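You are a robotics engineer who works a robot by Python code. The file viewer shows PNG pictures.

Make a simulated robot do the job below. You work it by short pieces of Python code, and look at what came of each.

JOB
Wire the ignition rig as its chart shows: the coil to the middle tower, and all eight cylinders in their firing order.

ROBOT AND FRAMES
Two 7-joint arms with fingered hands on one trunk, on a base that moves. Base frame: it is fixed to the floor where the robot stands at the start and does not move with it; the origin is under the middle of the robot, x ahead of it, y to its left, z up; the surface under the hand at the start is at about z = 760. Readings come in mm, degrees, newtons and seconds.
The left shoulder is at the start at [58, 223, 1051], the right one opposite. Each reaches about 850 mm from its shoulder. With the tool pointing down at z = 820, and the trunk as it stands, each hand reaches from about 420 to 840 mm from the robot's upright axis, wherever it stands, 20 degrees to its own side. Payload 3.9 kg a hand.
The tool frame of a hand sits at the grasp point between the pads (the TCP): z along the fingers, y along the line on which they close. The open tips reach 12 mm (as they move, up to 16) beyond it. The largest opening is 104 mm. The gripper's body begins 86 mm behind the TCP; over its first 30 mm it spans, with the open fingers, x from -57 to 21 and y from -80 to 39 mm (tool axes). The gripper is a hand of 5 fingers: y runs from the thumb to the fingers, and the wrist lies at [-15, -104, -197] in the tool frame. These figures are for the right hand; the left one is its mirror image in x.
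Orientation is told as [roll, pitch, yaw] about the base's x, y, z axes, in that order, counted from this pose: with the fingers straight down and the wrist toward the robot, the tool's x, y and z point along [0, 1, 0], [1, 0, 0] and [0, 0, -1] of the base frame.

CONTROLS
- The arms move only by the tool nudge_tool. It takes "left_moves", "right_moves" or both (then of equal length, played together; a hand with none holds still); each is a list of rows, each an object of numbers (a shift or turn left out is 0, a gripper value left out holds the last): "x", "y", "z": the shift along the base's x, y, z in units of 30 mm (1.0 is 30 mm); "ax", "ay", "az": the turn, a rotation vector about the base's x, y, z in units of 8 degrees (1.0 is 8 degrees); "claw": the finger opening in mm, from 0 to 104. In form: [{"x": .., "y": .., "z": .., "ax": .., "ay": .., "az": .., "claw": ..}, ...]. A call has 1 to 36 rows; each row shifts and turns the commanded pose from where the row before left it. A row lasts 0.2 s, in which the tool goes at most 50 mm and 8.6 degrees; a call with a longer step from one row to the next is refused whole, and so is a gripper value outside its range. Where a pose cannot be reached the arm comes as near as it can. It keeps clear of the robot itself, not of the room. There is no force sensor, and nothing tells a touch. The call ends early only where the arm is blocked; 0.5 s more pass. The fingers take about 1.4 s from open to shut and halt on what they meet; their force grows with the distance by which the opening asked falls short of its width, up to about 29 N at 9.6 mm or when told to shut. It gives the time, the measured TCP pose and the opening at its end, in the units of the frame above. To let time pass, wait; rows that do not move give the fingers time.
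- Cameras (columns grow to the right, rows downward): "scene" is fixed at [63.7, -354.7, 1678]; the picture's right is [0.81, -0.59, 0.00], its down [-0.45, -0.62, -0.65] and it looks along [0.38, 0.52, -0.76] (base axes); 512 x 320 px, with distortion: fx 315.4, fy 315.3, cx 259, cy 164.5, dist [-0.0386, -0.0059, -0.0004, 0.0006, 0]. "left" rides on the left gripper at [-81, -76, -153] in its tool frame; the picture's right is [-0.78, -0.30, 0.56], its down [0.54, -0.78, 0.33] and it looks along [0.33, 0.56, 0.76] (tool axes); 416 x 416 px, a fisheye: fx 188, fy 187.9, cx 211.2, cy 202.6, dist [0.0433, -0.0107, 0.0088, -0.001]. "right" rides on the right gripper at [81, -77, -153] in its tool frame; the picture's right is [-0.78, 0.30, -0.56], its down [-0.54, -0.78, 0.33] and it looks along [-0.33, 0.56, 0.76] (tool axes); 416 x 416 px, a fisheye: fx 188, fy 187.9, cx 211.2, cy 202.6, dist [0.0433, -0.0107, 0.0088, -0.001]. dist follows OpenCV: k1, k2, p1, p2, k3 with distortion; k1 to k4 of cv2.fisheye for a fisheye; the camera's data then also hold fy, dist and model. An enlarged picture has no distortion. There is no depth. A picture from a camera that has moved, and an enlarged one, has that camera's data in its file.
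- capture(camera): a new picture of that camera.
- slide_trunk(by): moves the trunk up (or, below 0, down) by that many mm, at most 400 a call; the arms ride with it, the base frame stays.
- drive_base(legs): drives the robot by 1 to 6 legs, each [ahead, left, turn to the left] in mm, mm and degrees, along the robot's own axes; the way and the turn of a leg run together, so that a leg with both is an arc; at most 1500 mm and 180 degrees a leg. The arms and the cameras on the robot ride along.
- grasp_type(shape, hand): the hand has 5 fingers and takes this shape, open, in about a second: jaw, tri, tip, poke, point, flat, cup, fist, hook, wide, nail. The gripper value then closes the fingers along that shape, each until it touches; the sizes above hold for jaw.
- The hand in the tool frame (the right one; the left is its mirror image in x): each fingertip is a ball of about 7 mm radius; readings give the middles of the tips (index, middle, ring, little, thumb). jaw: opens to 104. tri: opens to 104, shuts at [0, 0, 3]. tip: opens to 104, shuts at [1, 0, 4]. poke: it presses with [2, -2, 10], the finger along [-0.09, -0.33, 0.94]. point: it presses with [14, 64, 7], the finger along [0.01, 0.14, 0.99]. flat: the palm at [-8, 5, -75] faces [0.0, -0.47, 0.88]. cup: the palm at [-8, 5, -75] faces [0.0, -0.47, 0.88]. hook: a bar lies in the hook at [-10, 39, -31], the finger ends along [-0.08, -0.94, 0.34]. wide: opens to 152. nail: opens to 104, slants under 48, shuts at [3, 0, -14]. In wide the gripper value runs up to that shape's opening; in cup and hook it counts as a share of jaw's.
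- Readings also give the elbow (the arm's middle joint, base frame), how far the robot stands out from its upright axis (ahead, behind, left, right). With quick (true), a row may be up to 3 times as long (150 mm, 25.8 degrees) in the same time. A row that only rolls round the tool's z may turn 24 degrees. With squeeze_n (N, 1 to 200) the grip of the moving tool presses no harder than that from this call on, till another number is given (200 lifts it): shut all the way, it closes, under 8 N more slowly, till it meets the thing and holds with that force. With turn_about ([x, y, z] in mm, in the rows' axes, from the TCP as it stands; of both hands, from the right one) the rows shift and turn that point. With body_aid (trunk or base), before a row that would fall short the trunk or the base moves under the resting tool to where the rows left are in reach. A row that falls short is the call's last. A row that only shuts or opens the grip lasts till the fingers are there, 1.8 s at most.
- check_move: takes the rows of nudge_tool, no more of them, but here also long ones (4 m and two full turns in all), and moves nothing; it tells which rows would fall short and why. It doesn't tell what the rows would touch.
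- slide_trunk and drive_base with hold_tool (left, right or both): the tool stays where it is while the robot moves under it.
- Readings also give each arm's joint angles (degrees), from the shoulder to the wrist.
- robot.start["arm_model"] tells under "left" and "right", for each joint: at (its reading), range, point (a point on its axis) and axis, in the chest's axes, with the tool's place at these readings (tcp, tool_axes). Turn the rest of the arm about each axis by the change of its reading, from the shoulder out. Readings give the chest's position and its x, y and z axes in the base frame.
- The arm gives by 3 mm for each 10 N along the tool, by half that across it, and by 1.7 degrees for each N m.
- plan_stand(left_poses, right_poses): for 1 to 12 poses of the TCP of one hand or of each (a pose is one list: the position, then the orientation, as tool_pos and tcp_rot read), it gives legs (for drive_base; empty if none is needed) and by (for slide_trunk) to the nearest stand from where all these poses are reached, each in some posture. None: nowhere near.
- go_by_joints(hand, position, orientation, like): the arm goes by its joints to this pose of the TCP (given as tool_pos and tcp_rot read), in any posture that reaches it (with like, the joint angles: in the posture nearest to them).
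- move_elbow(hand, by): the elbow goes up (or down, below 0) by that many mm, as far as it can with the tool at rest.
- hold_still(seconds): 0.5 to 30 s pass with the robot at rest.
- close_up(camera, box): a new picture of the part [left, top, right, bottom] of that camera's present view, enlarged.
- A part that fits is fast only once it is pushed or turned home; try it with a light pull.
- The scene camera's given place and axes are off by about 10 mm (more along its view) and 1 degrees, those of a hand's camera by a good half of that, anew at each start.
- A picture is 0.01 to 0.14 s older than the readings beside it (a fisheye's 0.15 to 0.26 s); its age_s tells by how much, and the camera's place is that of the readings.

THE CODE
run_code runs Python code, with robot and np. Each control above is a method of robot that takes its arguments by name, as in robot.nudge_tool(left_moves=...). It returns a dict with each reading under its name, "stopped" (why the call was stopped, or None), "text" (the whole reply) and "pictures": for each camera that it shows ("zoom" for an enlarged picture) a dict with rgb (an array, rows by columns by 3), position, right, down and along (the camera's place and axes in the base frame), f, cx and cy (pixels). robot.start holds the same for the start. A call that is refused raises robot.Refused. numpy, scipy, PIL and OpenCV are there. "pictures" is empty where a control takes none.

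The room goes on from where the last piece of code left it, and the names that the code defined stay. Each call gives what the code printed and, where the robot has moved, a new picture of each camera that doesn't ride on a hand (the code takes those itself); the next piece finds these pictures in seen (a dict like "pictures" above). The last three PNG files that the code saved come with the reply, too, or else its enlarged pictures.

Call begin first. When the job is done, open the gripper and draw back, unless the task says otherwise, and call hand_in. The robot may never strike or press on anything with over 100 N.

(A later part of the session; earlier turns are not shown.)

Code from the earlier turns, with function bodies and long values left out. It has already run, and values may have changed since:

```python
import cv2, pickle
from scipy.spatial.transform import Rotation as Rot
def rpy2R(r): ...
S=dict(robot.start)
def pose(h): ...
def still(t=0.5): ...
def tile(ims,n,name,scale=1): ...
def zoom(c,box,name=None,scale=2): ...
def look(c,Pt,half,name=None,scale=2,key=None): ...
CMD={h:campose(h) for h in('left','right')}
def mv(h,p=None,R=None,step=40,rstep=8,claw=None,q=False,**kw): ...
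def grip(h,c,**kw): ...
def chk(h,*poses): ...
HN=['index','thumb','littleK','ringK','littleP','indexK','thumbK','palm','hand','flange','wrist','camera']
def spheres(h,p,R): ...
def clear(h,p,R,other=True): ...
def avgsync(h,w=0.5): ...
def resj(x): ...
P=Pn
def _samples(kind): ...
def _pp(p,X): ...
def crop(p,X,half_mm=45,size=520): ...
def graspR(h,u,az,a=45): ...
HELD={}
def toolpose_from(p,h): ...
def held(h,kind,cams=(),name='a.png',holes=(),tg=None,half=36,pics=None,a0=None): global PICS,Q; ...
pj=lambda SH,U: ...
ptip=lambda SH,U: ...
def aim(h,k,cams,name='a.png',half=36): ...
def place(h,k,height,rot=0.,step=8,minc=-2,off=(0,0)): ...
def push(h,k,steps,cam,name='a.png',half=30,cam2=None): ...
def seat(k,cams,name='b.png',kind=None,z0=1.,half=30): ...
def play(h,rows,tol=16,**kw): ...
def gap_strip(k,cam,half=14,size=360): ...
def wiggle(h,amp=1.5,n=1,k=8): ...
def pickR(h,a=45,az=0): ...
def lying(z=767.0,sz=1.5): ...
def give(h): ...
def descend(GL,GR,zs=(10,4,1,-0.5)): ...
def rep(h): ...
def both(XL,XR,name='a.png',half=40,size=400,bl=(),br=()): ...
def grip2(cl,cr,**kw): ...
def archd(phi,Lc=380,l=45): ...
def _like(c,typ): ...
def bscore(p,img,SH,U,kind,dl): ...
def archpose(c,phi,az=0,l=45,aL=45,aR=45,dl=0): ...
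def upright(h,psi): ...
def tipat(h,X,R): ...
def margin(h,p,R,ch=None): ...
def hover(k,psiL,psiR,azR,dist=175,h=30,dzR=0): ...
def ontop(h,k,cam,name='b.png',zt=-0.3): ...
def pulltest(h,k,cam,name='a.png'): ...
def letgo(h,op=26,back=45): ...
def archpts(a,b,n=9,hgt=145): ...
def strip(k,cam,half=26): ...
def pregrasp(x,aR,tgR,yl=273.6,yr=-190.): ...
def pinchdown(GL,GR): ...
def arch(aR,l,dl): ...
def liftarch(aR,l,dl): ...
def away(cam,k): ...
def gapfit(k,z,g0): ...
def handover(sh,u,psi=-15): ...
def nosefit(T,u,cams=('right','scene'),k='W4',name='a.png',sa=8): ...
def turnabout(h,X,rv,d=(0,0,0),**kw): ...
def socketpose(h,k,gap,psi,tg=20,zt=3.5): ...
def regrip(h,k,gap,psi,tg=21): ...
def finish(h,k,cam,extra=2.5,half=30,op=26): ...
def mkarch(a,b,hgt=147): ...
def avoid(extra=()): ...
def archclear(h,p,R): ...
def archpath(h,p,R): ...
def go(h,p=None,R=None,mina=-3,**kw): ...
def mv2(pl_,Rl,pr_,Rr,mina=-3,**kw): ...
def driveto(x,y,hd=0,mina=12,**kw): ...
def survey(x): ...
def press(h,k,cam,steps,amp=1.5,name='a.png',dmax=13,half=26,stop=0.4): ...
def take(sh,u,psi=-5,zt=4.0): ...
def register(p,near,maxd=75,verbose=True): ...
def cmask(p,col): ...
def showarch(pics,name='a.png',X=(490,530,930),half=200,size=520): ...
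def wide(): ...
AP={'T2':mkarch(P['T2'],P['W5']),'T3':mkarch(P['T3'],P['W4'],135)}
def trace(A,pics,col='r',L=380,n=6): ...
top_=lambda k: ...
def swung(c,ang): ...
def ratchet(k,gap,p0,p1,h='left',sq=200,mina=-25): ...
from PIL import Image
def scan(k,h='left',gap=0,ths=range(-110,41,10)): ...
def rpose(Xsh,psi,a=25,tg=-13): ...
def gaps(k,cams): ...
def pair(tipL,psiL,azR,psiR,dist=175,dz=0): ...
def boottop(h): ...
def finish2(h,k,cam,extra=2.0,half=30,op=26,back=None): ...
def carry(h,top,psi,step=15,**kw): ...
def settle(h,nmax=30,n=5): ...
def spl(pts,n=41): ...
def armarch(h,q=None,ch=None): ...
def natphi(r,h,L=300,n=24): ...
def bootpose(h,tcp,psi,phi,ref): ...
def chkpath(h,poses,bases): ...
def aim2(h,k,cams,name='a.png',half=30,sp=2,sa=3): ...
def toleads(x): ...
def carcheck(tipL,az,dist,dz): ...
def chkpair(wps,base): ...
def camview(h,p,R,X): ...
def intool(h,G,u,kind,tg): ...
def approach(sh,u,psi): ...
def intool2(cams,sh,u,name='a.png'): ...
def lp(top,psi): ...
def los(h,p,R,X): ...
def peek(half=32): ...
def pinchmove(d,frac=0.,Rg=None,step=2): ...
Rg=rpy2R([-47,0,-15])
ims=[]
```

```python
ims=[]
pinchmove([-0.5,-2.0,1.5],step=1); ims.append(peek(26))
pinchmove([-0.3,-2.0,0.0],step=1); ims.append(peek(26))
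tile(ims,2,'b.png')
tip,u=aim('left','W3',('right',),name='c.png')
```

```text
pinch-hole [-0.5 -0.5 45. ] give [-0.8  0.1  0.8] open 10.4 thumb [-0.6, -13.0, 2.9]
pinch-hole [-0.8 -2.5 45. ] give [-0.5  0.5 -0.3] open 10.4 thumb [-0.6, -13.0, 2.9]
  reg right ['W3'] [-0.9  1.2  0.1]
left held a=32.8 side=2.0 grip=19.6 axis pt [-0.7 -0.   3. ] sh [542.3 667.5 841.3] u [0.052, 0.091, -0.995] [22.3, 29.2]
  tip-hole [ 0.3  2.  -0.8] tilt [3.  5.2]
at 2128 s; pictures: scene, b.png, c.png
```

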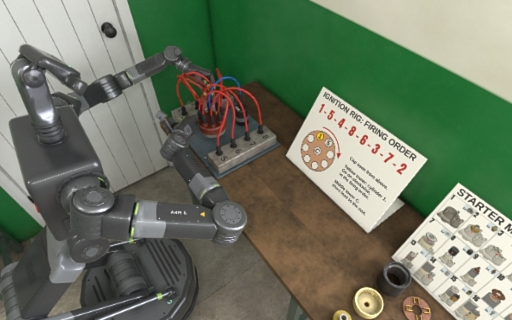

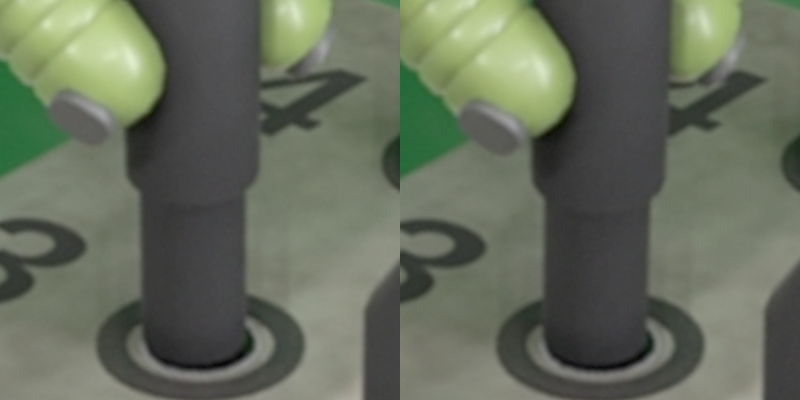

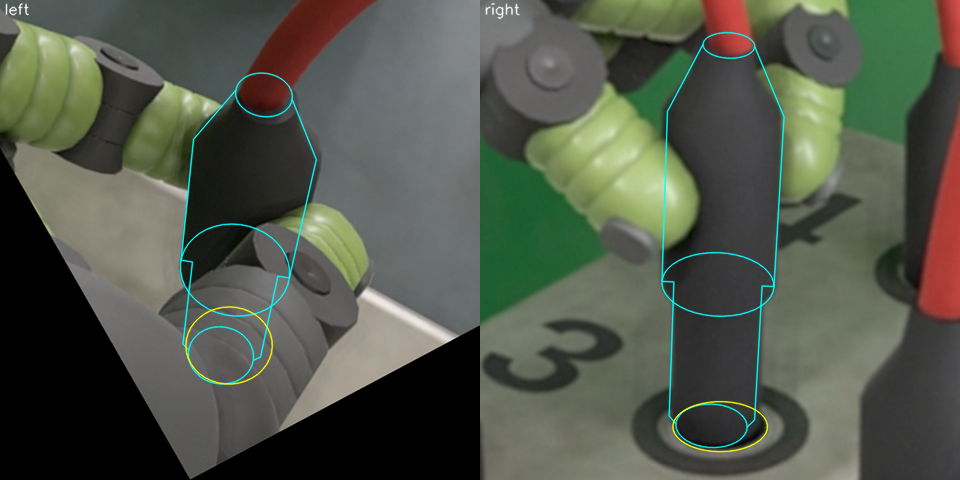

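```python
ims=[]
t,R=CMD['left']; u=R@HELD['left']['ut']; ax=np.cross(u,[0,0,-1.]); ax/=np.linalg.norm(ax)
Rb=Rot.from_rotvec(np.radians(5)*ax).as_matrix()@R
pinchmove([-0.3,-0.5,0.0],1.0,Rb,step=1); ims.append(peek(26))
tile(ims,1,'b.png')
tip,u=aim('left','W3',('right',),name='c.png')
```

```text
pinch-hole [-1.1 -3.  45. ] give [-2.2  1.4 -0.9] open 10.4 thumb [-0.6, -13.0, 2.9]
  reg right ['W3'] [-0.9  0.9 -0.2]
left held a=27.3 side=4.0 grip=18.7 axis pt [-1.4  1.1  4.6] sh [541.4 666.4 841.7] u [0.069, 0.102, -0.992] [21.4, 33.2]
  tip-hole [-0.1  1.2 -0.4] tilt [4.  5.8]
at 2130 s; pictures: scene, b.png, c.png
```

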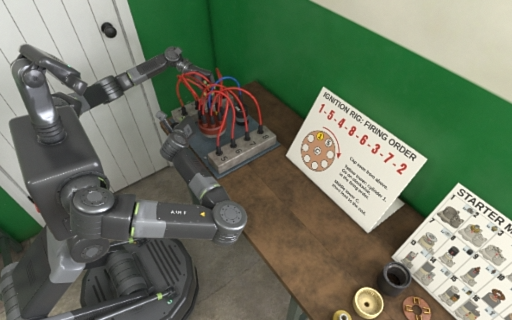

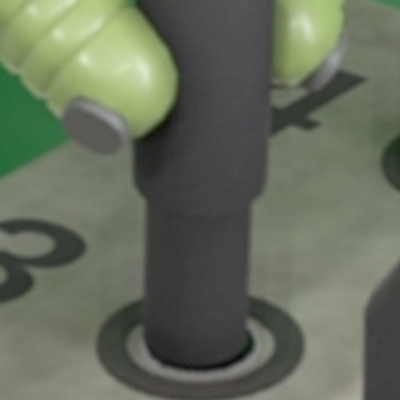

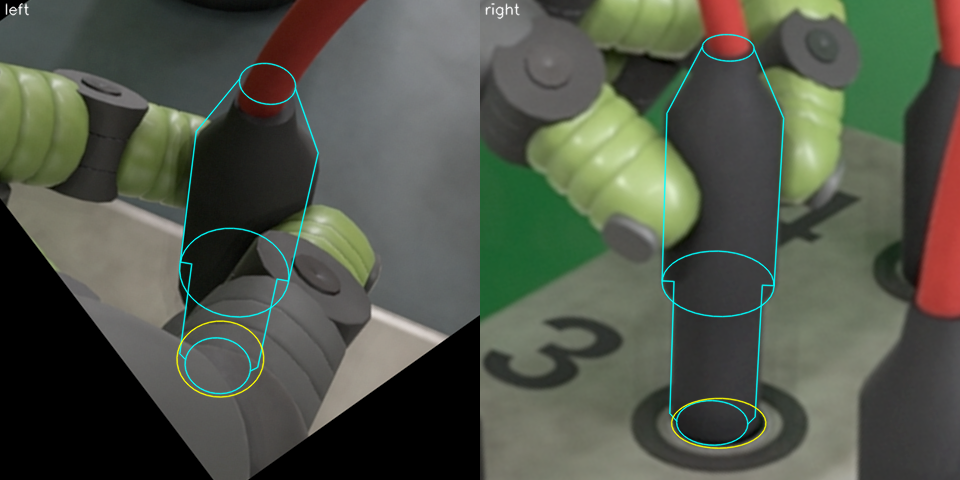

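```python
ims=[]
pinchmove([0,-1.8,0.0],step=2); ims.append(peek(26))
Rb=Rot.from_rotvec([0,0,np.radians(6)]).as_matrix()@CMD['left'][1]
pinchmove([0.3,0.4,-4.5],1.0,Rb,step=2); ims.append(peek(26))
tile(ims,2,'b.png')
tip,u=aim('left','W3',('right',),name='c.png')
```

```text
pinch-hole [-1.1 -4.8 45. ] give [-1.4  0.7 -1.8] open 10.0 thumb [-0.6, -13.0, 2.9]
pinch-hole [-0.8 -4.4 40.5] give [-0.4  0.2 -0.7] open 9.9 thumb [-0.6, -13.0, 2.9]
  reg right ['W3'] [-0.8  1.7  0.7]
left held a=27.2 side=3.1 grip=19.8 axis pt [-0.8  0.3  3.4] sh [542.3 665.1 836.1] u [0.042, 0.113, -0.993] [27.1, 32.1]
  tip-hole [ 0.1  0.2 -5.9] tilt [2.4 6.5]
at 2132 s; pictures: scene, b.png, c.png
```

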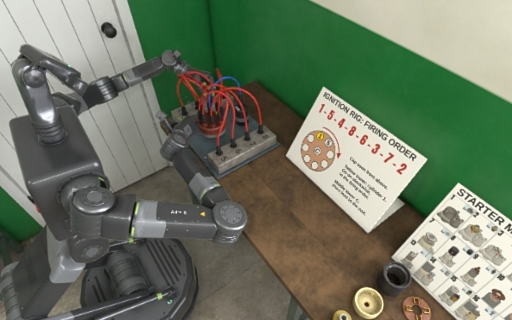

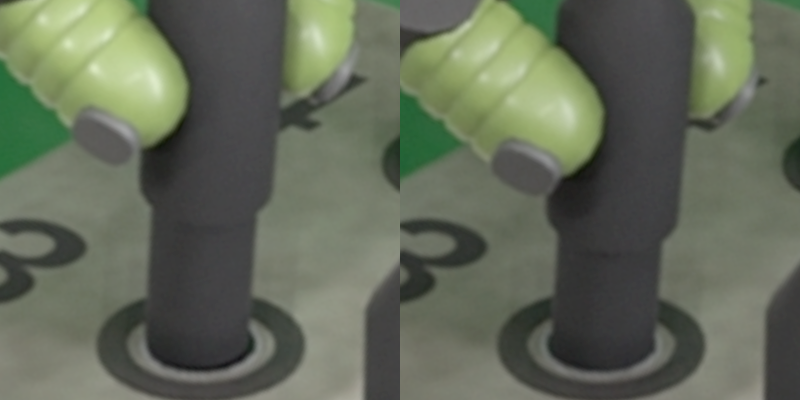

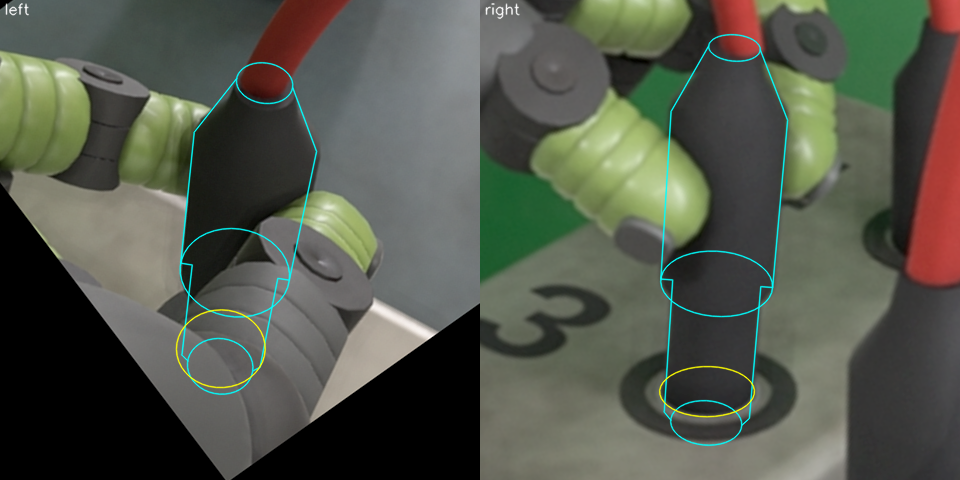

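```python
Rg=rpy2R([-44,0,-12])
ims=[]
pinchmove([0.5,2.0,-3.5],0.15,Rg); ims.append(peek(26))
pinchmove([0.5,2.5,-3.5],0.4,Rg); ims.append(peek(26))
pinchmove([0.3,1.0,-3.0],1.0,Rg); ims.append(peek(26))
tile(ims,3,'b.png')
HELD['left']['a']=45
tip,u=aim('left','W3',('right',),name='c.png')
print(clear('left',CMD['left'][0]+[0,0,-12],CMD['left'][1])[:2])
```

```text
pinch-hole [-0.3 -2.4 37. ] give [-0.5  0.7 -0.1] open 10.0 thumb [-0.6, -13.0, 2.9]
pinch-hole [ 0.2  0.1 33.5] give [-0.6  0.4  1.9] open 10.0 thumb [-0.4, -13.1, 2.8]
pinch-hole [ 0.5  1.1 30.5] give [ 0.2 -1.2  3.5] open 10.0 thumb [-2.8, -13.3, 2.8]
  reg right ['W3'] [-0.4  1.   0.5]
left held a=42.8 side=0.3 grip=18.8 axis pt [-1.7  0.8  3.8] sh [543.6 667.4 831.4] u [0.016, 0.043, -0.999] [23.8, 26.9]
  tip-hole [  0.7   0.7 -10.8] tilt [0.9 2.5]
[(5, 'littleK', 'bankL'), (62, 'littleK', 'table')]
at 2136 s; pictures: scene, b.png, c.png
```

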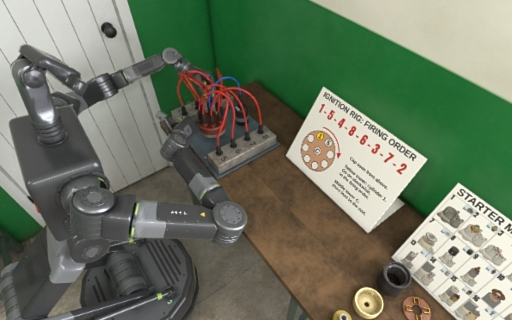

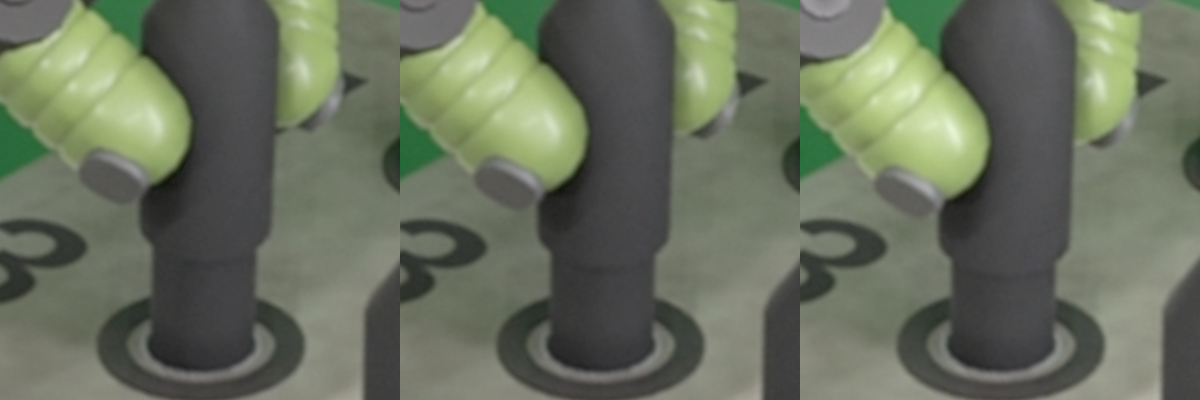

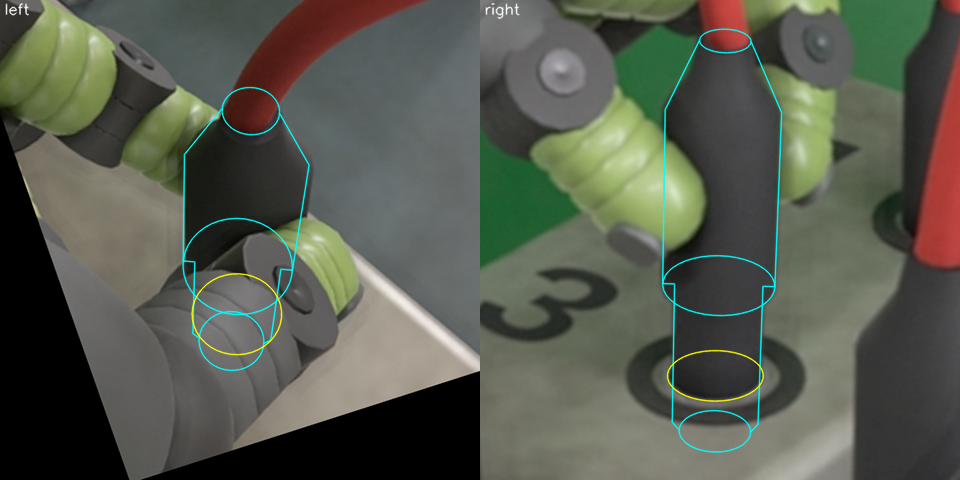

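```python
pinchmove([0,0.5,0])
gap=press('left','W3','right',[4,5,5,4,3,2],amp=1.2,stop=0.5,half=30,dmax=11,name='b.png')
X,r=spheres('left',*pose('left')); print([(n,round(x[2]-rr-815.3,1)) for n,x,rr in zip(HN,X,r) if x[2]-rr<830])
```

```text
pinch-hole [ 0.5  1.6 30.5] give [ 0.1 -1.7  3.5] open 10.4 thumb [-2.8, -13.3, 2.8]
  cmd tip -14.8 give [-0.1 -1.7  1.7] gap 9.8 tilt [-1.1  0.1] 21.2 open 10.3
  cmd tip -19.8 give [-0.3 -1.1  6.1] gap 8.1 tilt [-1.4  0.4] 20.7 open 10.4
  cmd tip -24.8 give [ 0.2 -0.6  7.2] gap 6.4 tilt [-0.9 -0.2] 19.9 open 10.3
  cmd tip -28.8 give [-0.5 -1.   6.8] gap 1.6 tilt [-0.7  0.4] 18.9 open 10.3
  cmd tip -31.8 give [0.2 0.1 6.8] gap -0.4 tilt [-0.4  0.7] 19.6 open 10.3
[('index', np.float64(7.7)), ('thumb', np.float64(7.4)), ('littleK', np.float64(3.0)), ('ringK', np.float64(7.8)), ('littleP', np.float64(9.7))]
at 2153 s; pictures: scene, b.png
```

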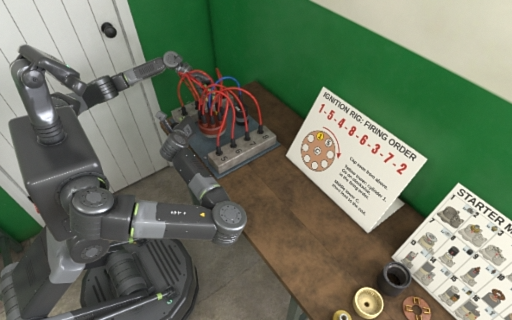

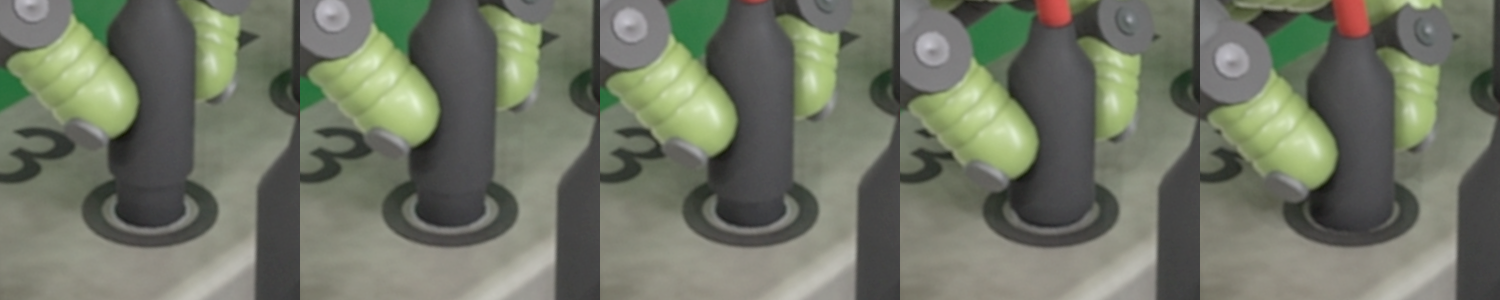

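```python
finish2('left','W3','right',extra=2,op=34,back=[10,35,15])
gaps('W3',('right','left'))
Image.fromarray(zoom('scene',[150,45,290,165])['rgb']).resize((1024,640),Image.LANCZOS).save('b.png')
```

```text
cmd tip -33.8 give [0.2 0.2 8.6] gap -0.6 tilt [0.1 1.4] 19.8 open 10.3
  cmd tip -24.7 give [-0.8 -0.9  1.5] gap -0.4 tilt [-0.4  0.9] 18.8 open 10.3
  cmd tip -21.2 give [-1.  -0.9 -2.6] gap -0.5 tilt [1.1 0.2] 17.6 open 10.0
  cmd tip -23.7 give [-0.9 -0.8 -0.3] gap -0.6 tilt [0.5 0.2] 17.2 open 10.1
left open 34.3 [[0.8, 24.8, 4.5], [8.3, -4.7, -48.4], [0.8, -25.2, 2.7]]
W3 right [ 0.  -0.2  1.3] 22.8
W3 left [-0.8 -0.   6.4] 18.3
at 2161 s; pictures: scene, a.png, b.png
```

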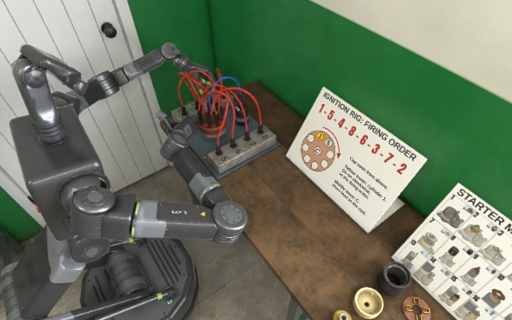

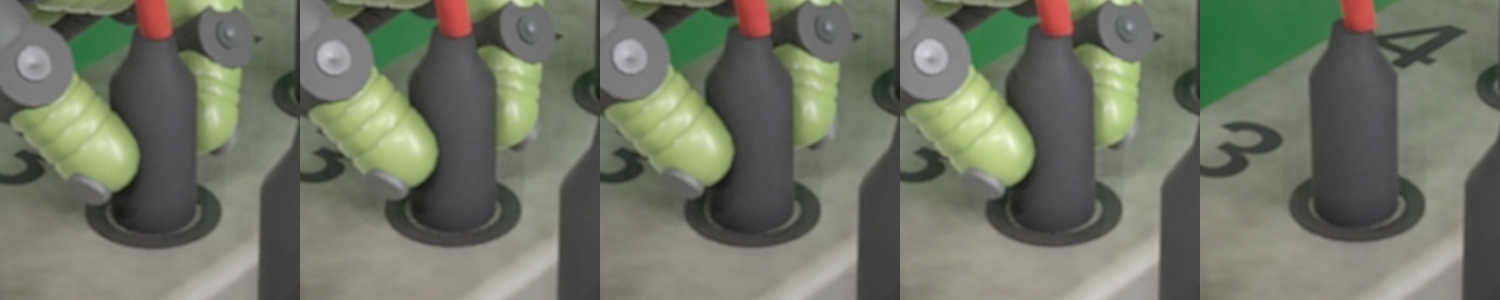

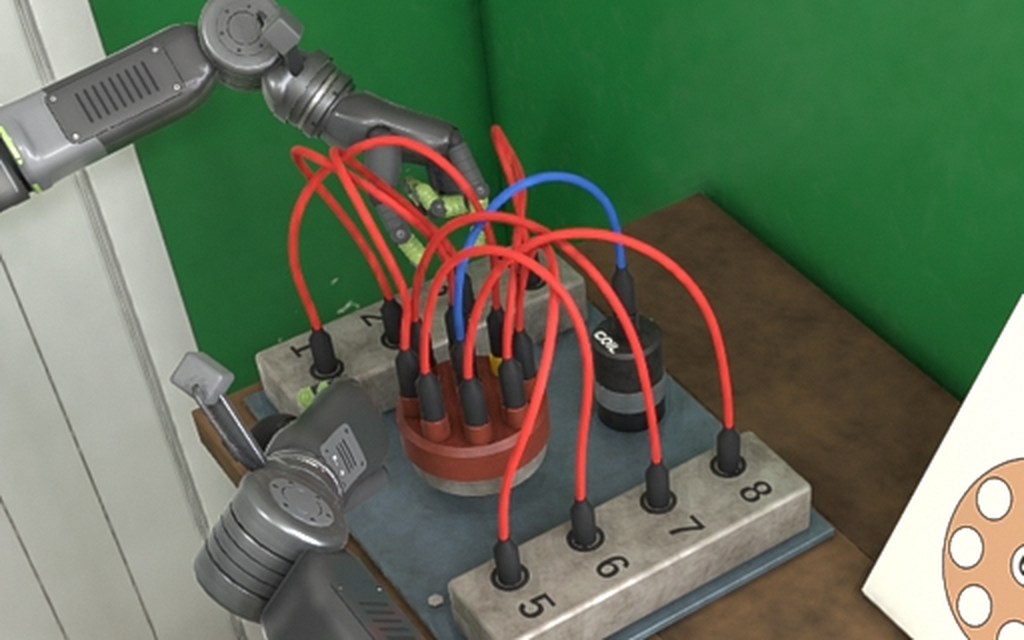

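```python
ims=[]
for i in range(4):
    still(4); gaps('W3',('right',)); ims.append(strip('W3','right',30))
tile(ims,4,'a.png')
Image.fromarray(zoom('scene',[150,45,290,165])['rgb']).resize((1024,640),Image.LANCZOS).save('b.png')
```

```text
W3 right [ 0.1 -0.2  0.9] 21.7
W3 right [ 0.1 -0.2  1. ] 23.6
W3 right [ 0.1 -0.3  0.9] 21.8
W3 right [ 0.1 -0.3  0.9] 21.7
at 2177 s; pictures: scene, a.png, b.png
```

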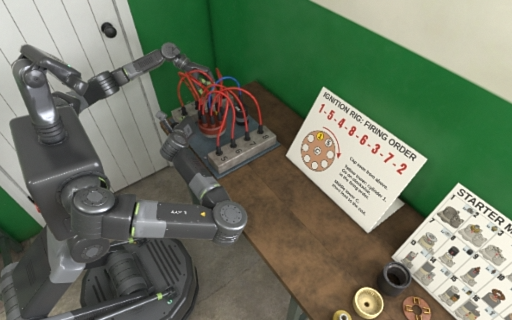

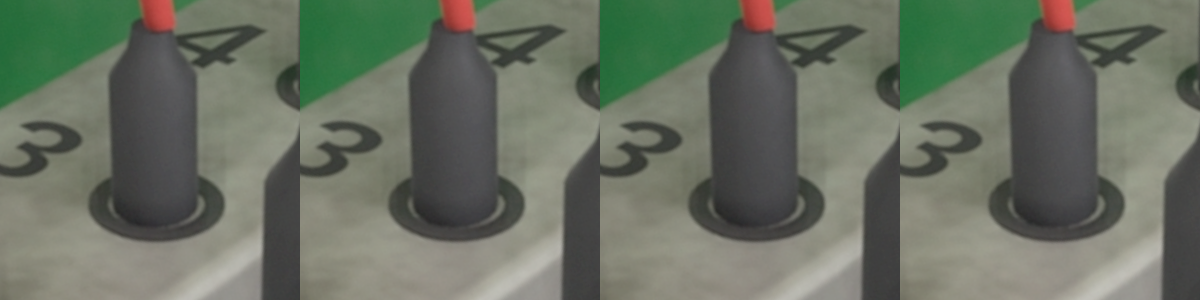

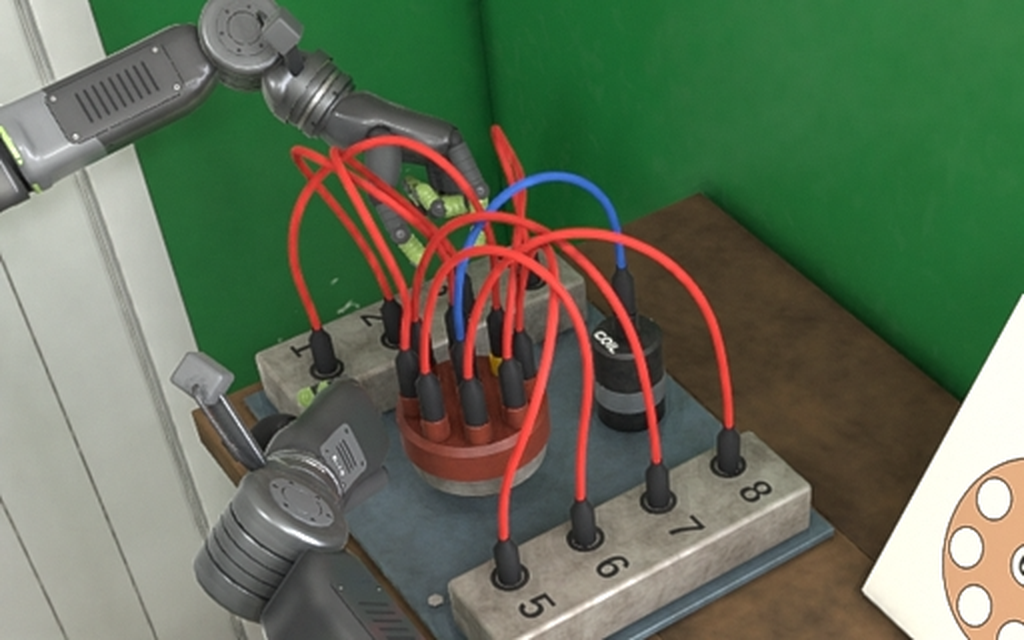

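```python
for ps in (15,10,0,-20):
    p,R=socketpose('left','W3',1,ps,21); print(ps,clear('left',p,R)[:1],archclear('left',p,R)[:2])
ims=[]
for i in range(2):
    a,b=ratchet('W3',1.0,12,-20,sq=12); ims+=[a,b]; gaps('W3',('right',))
tile(ims,2,'a.png')
```

```text
15 [(10, 'littleK', 'bankL')] [(-4, 'camera', 'T8'), (-1, 'index', 'bootW3')]
10 [(10, 'littleK', 'bankL')] [(-1, 'thumb', 'bootW3'), (3, 'camera', 'T8')]
0 [(9, 'littleK', 'bankL')] [(-1, 'index', 'bootW3'), (18, 'camera', 'T8')]
-20 [(6, 'littleK', 'bankL')] [(-1, 'index', 'bootW3'), (10, 'indexK', 'T3')]
give [-0.7 -1.5  0.7] [-0.3 -0.1  0.3] [-0.2  0.2  0.2] open 15.0
W3 right [ 0.2 -0.4  1.8] 24.9
give [1.8 0.9 0.5] [ 0.2 -0.2  1.5] [-0.2 -0.5 -0.1] open 9.3
W3 right [ 0.2 -0.4  0.8] 26.4
at 2199 s; pictures: scene, a.png
```

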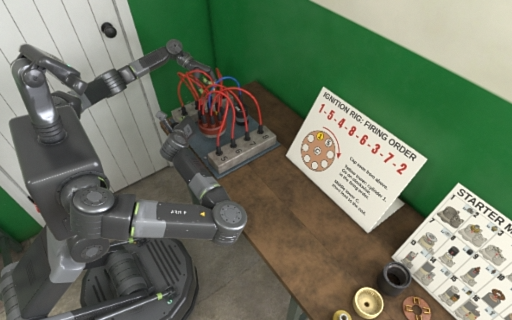

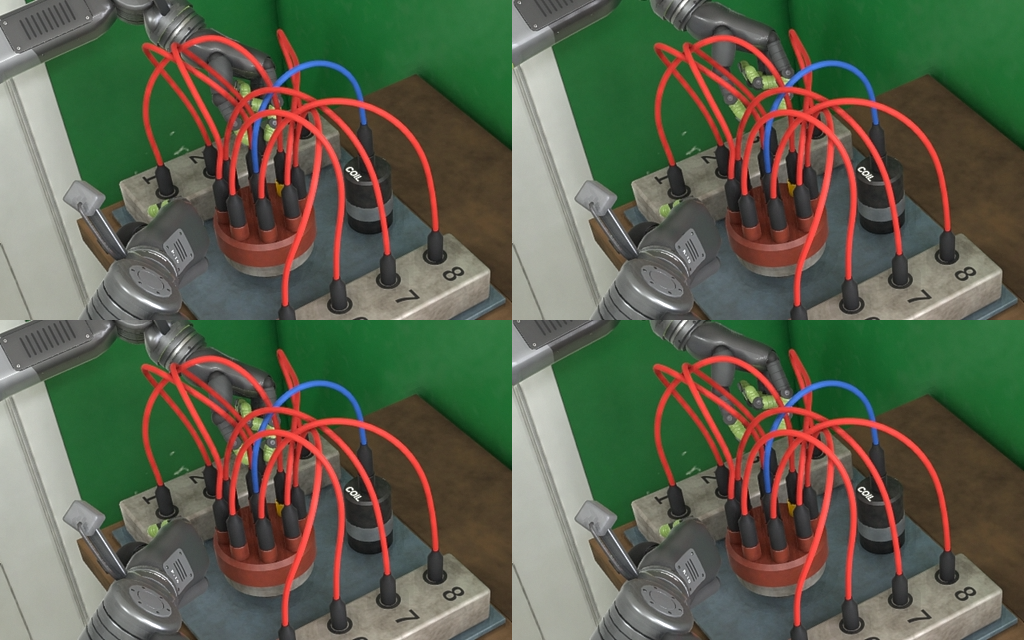

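```python
regrip('left','W3',0.8,-8,tg=22)
print(S['left_opening'],give('left'))
gap=press('left','W3','right',[0,4,3,2],amp=0.0,stop=-9,half=30,dmax=8.5,name='b.png')
g=give('left'); mv('left',CMD['left'][0]+[0,0,g[2]-2.0],step=3,q=True); still(0.5); print(give('left'))
gaps('W3',('right',))
grip('left',34); still(1.0); gaps('W3',('right',)); a=strip('W3','right',30)
go('left',CMD['left'][0]+np.array([8,38,15]),step=10,minc=-3,mina=-12,q=True); avgsync('left',0.6); still(2)
gaps('W3',('right',)); b=strip('W3','right',30); tile([a,b],2,'a.png')
```

```text
left open 9.2 [[-0.9, 12.2, 4.7], [9.3, -3.1, -52.1], [0.4, -13.5, 3.2]]
9.2 [-0.   0.6 -0.1]
  cmd tip -26.2 give [-0.   0.7 -0.1] gap 0.4 tilt [-0.7  0.5] 18.8 open 9.1
  cmd tip -30.2 give [0.5 1.3 2.8] gap 0.3 tilt [-0.6  0.6] 19.2 open 9.1
  cmd tip -33.2 give [0.1 1.3 5.5] gap 0.5 tilt [-1.2  1.3] 18.3 open 9.2
  cmd tip -35.2 give [0.3 1.4 7. ] gap 0.7 tilt [-1.8  2.7] 17.9 open 9.3
[0.9 0.6 2.9]
W3 right [ 0.4 -0.4  0.3] 18.5
left open 35.2 [[0.8, 23.8, 4.0], [7.1, -3.4, -47.2], [-0.3, -24.7, 3.4]]
W3 right [ 0.3 -0.5  0.9] 24.9
W3 right [ 0.3 -0.5  0.6] 26.2
at 2214 s; pictures: scene, b.png, a.png
```

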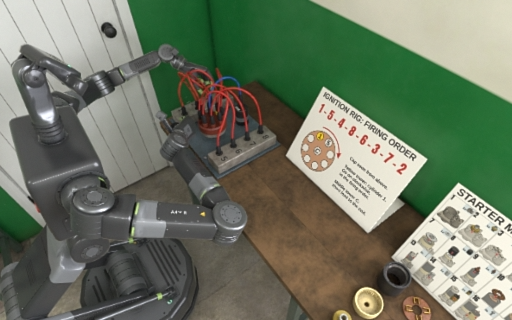

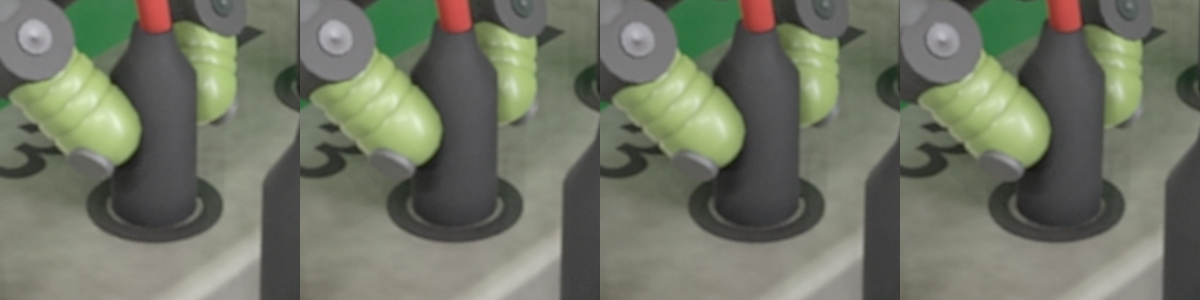

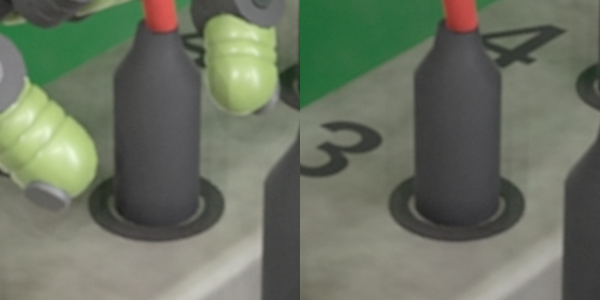

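```python
print(S['left_elbow'],S['right_elbow'],CMD['left'][0])
def cu(k,cam,half=30,size=380,dz=14):
    z=look(cam,P[k]+[0,0,dz],20 if cam=='scene' else 26)
    im=np.clip(255*(crop(z,P[k]+[0,0,dz],half,size)['rgb']/255.)**0.6,0,255).astype(np.uint8).copy()
    cv2.putText(im,k+' '+cam,(4,16),cv2.FONT_HERSHEY_SIMPLEX,0.55,(255,255,0),1); return im
tile([cu(k,'right') for k in('W1','W2','W3','W4')]+[cu(k,'left') for k in('W1','W2','W3','W4')],4,'a.png')
```

```text
[167.8, 898.6, 942.3] [250.4, 55.6, 933.6] [550.8 709.3 852.3]
at 2214 s; pictures: a.png
```

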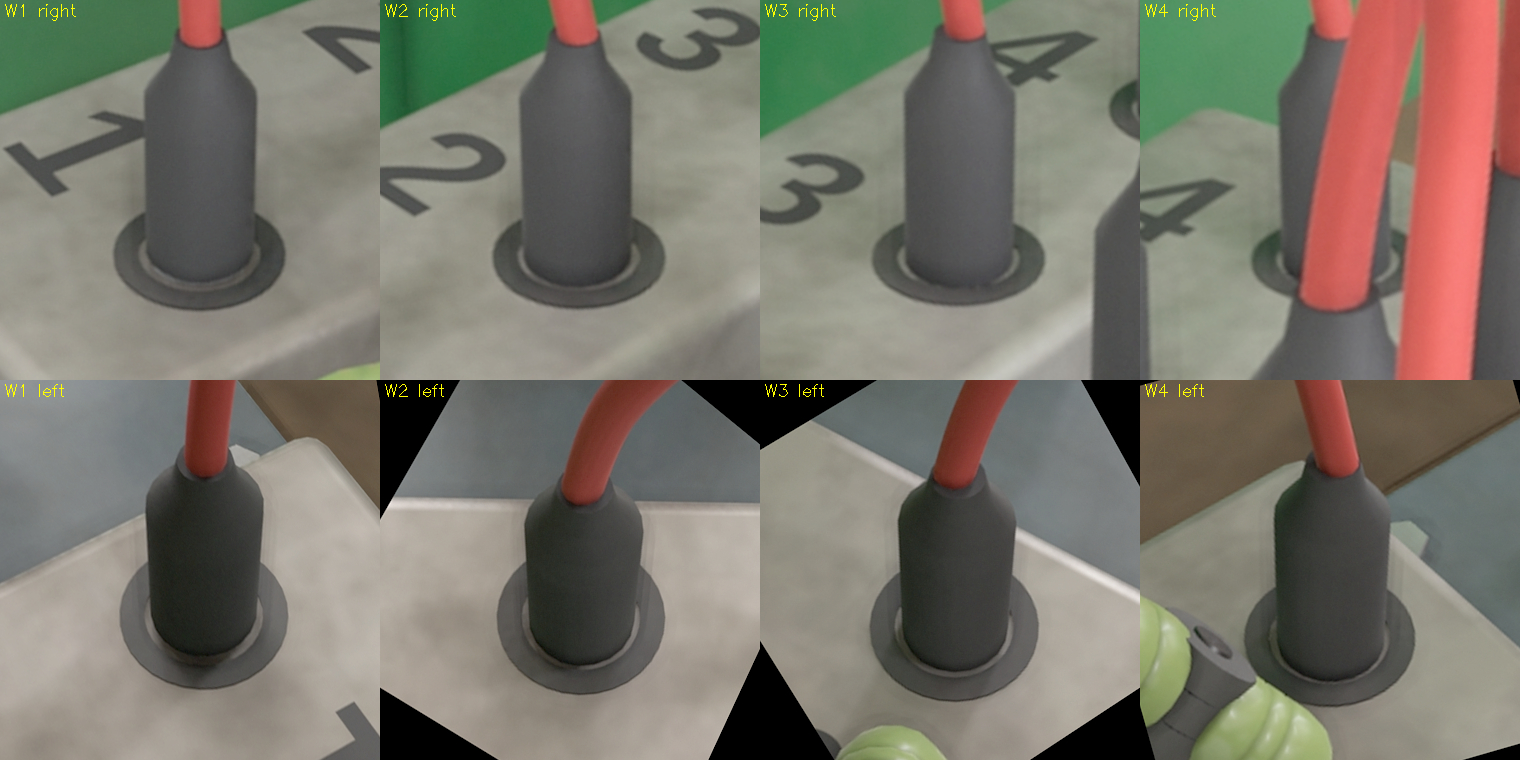

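```python
for ps in (-20,-10,0,10,20,30,45,60):
    p,R=socketpose('left','W1',1,ps,21); print(ps,clear('left',p,R)[:2],[x for x in archclear('left',p,R) if x[2]!='bootW1'][:3])
print(AP['T1'][::4].round(), AP['T8'][::4].round())
```

```text
-20 [(6, 'littleK', 'bankL'), (64, 'littleK', 'table')] [(13, 'indexK', 'T8'), (14, 'index', 'T1'), (21, 'indexK', 'bootW2')]
-10 [(7, 'littleK', 'bankL'), (64, 'littleK', 'table')] [(14, 'index', 'T1'), (22, 'indexK', 'T8'), (27, 'indexK', 'bootW2')]
0 [(9, 'littleK', 'bankL'), (64, 'littleK', 'table')] [(14, 'index', 'T1'), (30, 'indexK', 'T8'), (31, 'index', 'bootW2')]
10 [(10, 'littleK', 'bankL'), (64, 'littleK', 'table')] [(14, 'index', 'T1'), (32, 'index', 'bootW2'), (38, 'indexK', 'T8')]
20 [(10, 'littleK', 'bankL'), (64, 'littleK', 'table')] [(14, 'index', 'T1'), (33, 'index', 'bootW2'), (42, 'index', 'T8')]
30 [(9, 'littleK', 'bankL'), (64, 'littleK', 'table')] [(14, 'index', 'T1'), (34, 'index', 'bootW2'), (43, 'index', 'T8')]
45 [(7, 'littleK', 'bankL'), (64, 'littleK', 'table')] [(14, 'index', 'T1'), (37, 'index', 'bootW2'), (46, 'index', 'T8')]
60 [(10, 'littleK', 'bankL'), (64, 'littleK', 'table')] [(14, 'index', 'T1'), (41, 'index', 'bootW2'), (50, 'index', 'T8')]
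[[ 510.  544.  912.]
 [ 507.  541.  951.]
 [ 504.  552.  987.]
 [ 495.  576. 1016.]
 [ 474.  602. 1032.]
 [ 446.  627. 1027.]
 [ 421.  643. 1004.]
 [ 405.  649.  969.]
 [ 404.  652.  931.]
 [ 409.  658.  894.]
 [ 415.  668.  857.]] [[ 487.  567.  912.]
 [ 487.  559.  950.]
 [ 479.  559.  988.]
 [ 468.  574. 1020.]
 [ 463.  606. 1035.]
 [ 459.  644. 1029.]
 [ 458.  671. 1004.]
 [ 465.  678.  968.]
 [ 471.  672.  932.]
 [ 476.  667.  895.]
 [ 479.  668.  857.]]
at 2214 s; pictures: none, as the robot has not moved
```

```python
R0=rpy2R([-45,0,-5]); R1=rpy2R([-45,0,10])
print(chk('left',(np.array([545,755,868.]),R0),(np.array([410,750,865.]),R1)))
go('left',np.array([545,755,868.]),R0,step=15,minc=8,mina=5); print(S['left_elbow'])
go('left',np.array([480,755,868.]),R1,step=20,minc=8,mina=5); print(S['left_elbow'])
go('left',np.array([408,745,865.]),R1,step=20,minc=8,mina=5); print(S['left_elbow'])
a=cu('W1','right')
regrip('left','W1',1.0,10,tg=21)
b=cu('W1','right'); print(give('left')); tile([a,b],2,'a.png')
```

```text
every row is in reach
!! off 1.7 45.4 []
Traceback (most recent call last):
  File "code314", line 3, in <module>
    go('left',np.array([545,755,868.]),R0,step=15,minc=8,mina=5); print(S['left_elbow'])
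    ~~^^^^^^^^^^^^^^^^^^^^^^^^^^^^^^^^^^^^^^^^^^^^^^^^^^^^^^^^^^
  File "code104", line 21, in go
    return _go(h,p,R,**kw)
  File "code23", line 37, in go
    if not ok: raise Exception('move ended short')
               ^^^^^^^^^^^^^^^^^^^^^^^^^^^^^^^^^^^
Exception: move ended short
at 2215 s; pictures: scene
```

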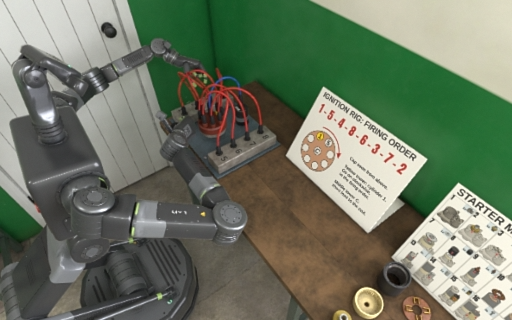

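```python
R0=np.array([[0,1,0],[1,0,0],[0,0,-1.]])
print({k:S[k] for k in S if k.startswith('left') and ('pos' in k or 'rot' in k or 'elbow' in k)})
print(CMD['left']); print(pose('left')); print(rpy2R([-45,0,-5]))
```

```text
{'left_tool_pos': [546.7, 754.9, 867.6], 'left_tcp_rot': [-45.1, 0.0, -5.0], 'left_elbow': [154.9, 914.1, 956.3]}
(array([545.1, 753.4, 866.7]), array([[ 0.1,  1. , -0.1],
       [ 0.7, -0.1, -0.7],
       [-0.7,  0. , -0.7]]))
(array([546.7, 754.9, 867.6]), array([[ 0.1,  1. , -0.1],
       [ 0.7, -0.1, -0.7],
       [-0.7, -0. , -0.7]]))
[[ 0.1  1.  -0.1]
 [ 0.7 -0.1 -0.7]
 [-0.7  0.  -0.7]]
at 2215 s; pictures: none, as the robot has not moved
```

```python
avgsync('left',0.6); print(Rot.from_matrix(CMD['left'][1]@rpy2R([-45,0,-5]).T).as_rotvec(degrees=True))
Ra=rpy2R([-45,0,10])
print(chk('left',(np.array([480,755,868.]),Ra),(np.array([408,745,865.]),Ra)))
go('left',np.array([480,755,868.]),Ra,step=20,minc=8,mina=5); print(S['left_elbow'])
go('left',np.array([408,745,865.]),Ra,step=20,minc=8,mina=5); print(S['left_elbow'])
a=cu('W1','right')
regrip('left','W1',1.0,10,tg=21)
b=cu('W1','right'); print(give('left')); tile([a,b],2,'a.png')
```

```text
[-0.2 -0.1  0.1]
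every row is in reach
[59.7, 963.0, 985.3]
[-3.1, 977.4, 1043.7]
left open 13.8 [[-0.8, 10.9, 3.0], [8.4, -3.6, -49.6], [0.3, -14.8, 2.1]]
[ 0.7  1.2 -0.1]
at 2222 s; pictures: scene, a.png
```

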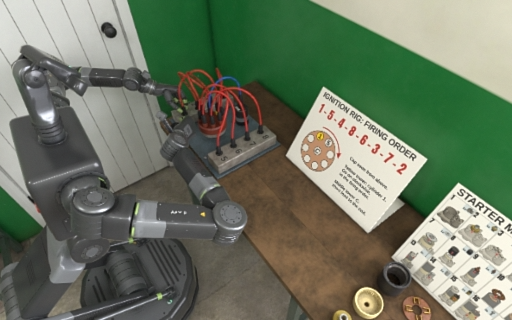

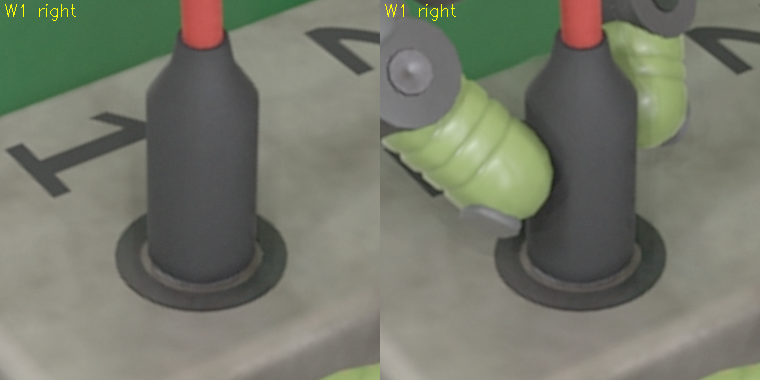

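```python
ims=[]
for d in (4,3,2):
    mv('left',CMD['left'][0]+[0,0,-d],step=3,q=True,tol=24); wiggle('left',1.0); still(0.5); g=give('left'); print(g,S['left_opening']); ims.append(cu('W1','right'))
    if g[2]>8.5: break
tile(ims,4,'a.png')
```

```text
[0.7 1.4 2.3] 11.8
[0.9 1.3 4.7] 11.5
[0.6 1.2 6.7] 11.7
at 2232 s; pictures: scene, a.png
```

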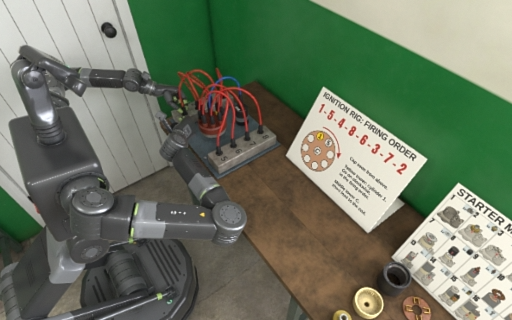

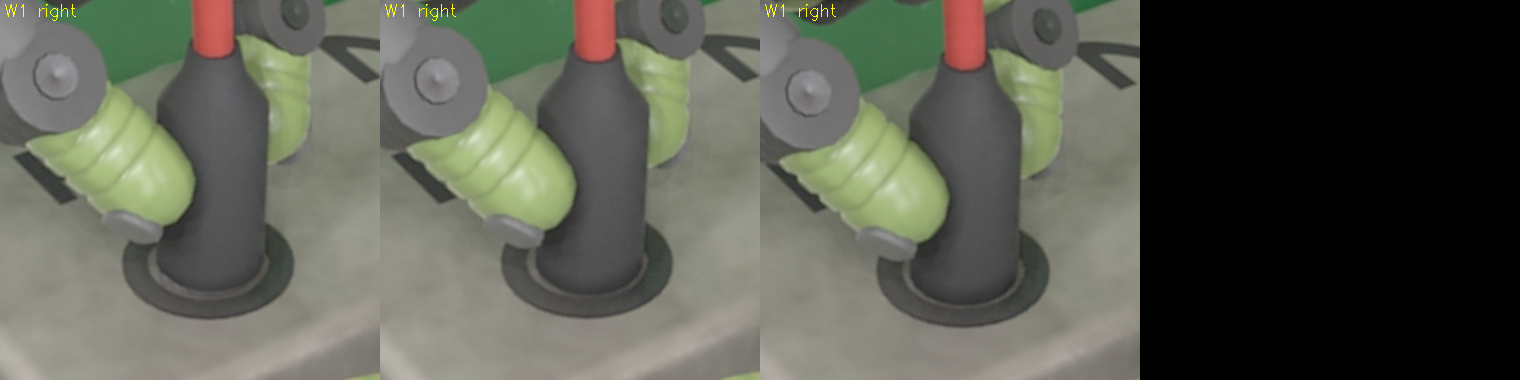

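```python
ims=[]
mv('left',CMD['left'][0]+[0,0,-2],step=3,q=True,tol=24); wiggle('left',1.0); still(0.5); g=give('left'); print(g,S['left_opening']); ims.append(cu('W1','right'))
mv('left',CMD['left'][0]+[0,0,g[2]+3],step=3,q=True,tol=24); still(0.5); print(give('left')); ims.append(cu('W1','right'))
mv('left',CMD['left'][0]+[0,0,-6],step=3,q=True,tol=24); still(0.5); print(give('left'))
mv('left',CMD['left'][0]+[0,0,2],step=3,q=True,tol=24)
grip('left',34); still(0.5); ims.append(cu('W1','right'))
go('left',CMD['left'][0]+np.array([-7,40,16]),step=10,minc=-3,mina=-12,q=True); avgsync('left',0.6); still(2); ims.append(cu('W1','right'))
tile(ims,4,'a.png')
```

```text
[0.6 1.1 8.5] 11.7
[ 1.   1.4 -1.3]
[0.4 1.5 3.3]
left open 34.7 [[0.3, 25.0, 4.3], [8.5, -4.1, -48.1], [0.2, -25.1, 2.9]]
at 2244 s; pictures: scene, a.png
```

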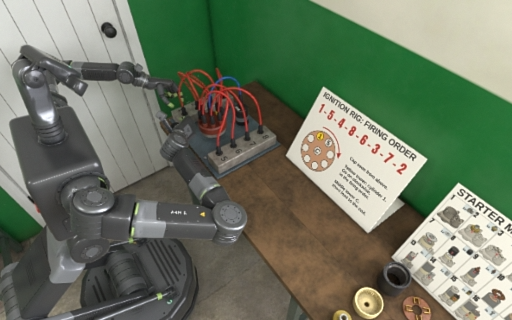

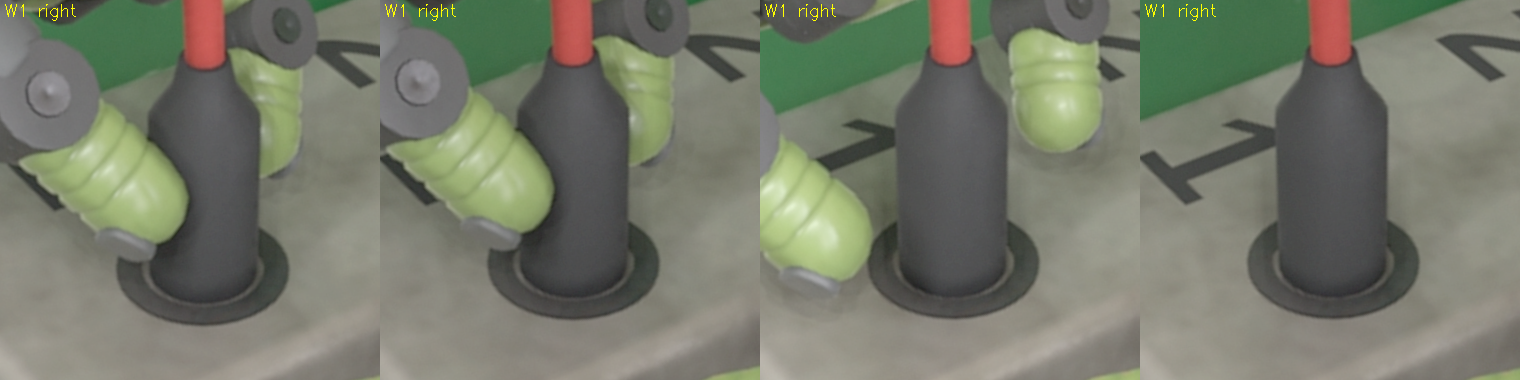

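```python
TK=['T1','T2','T3','T4','T5','T6','T7','T8','C','K']
tile([cu(k,'right',24,310,6) for k in TK],5,'a.png')
tile([cu(k,'left',24,310,6) for k in TK],5,'b.png')
```

```text
at 2244 s; pictures: a.png, b.png
```

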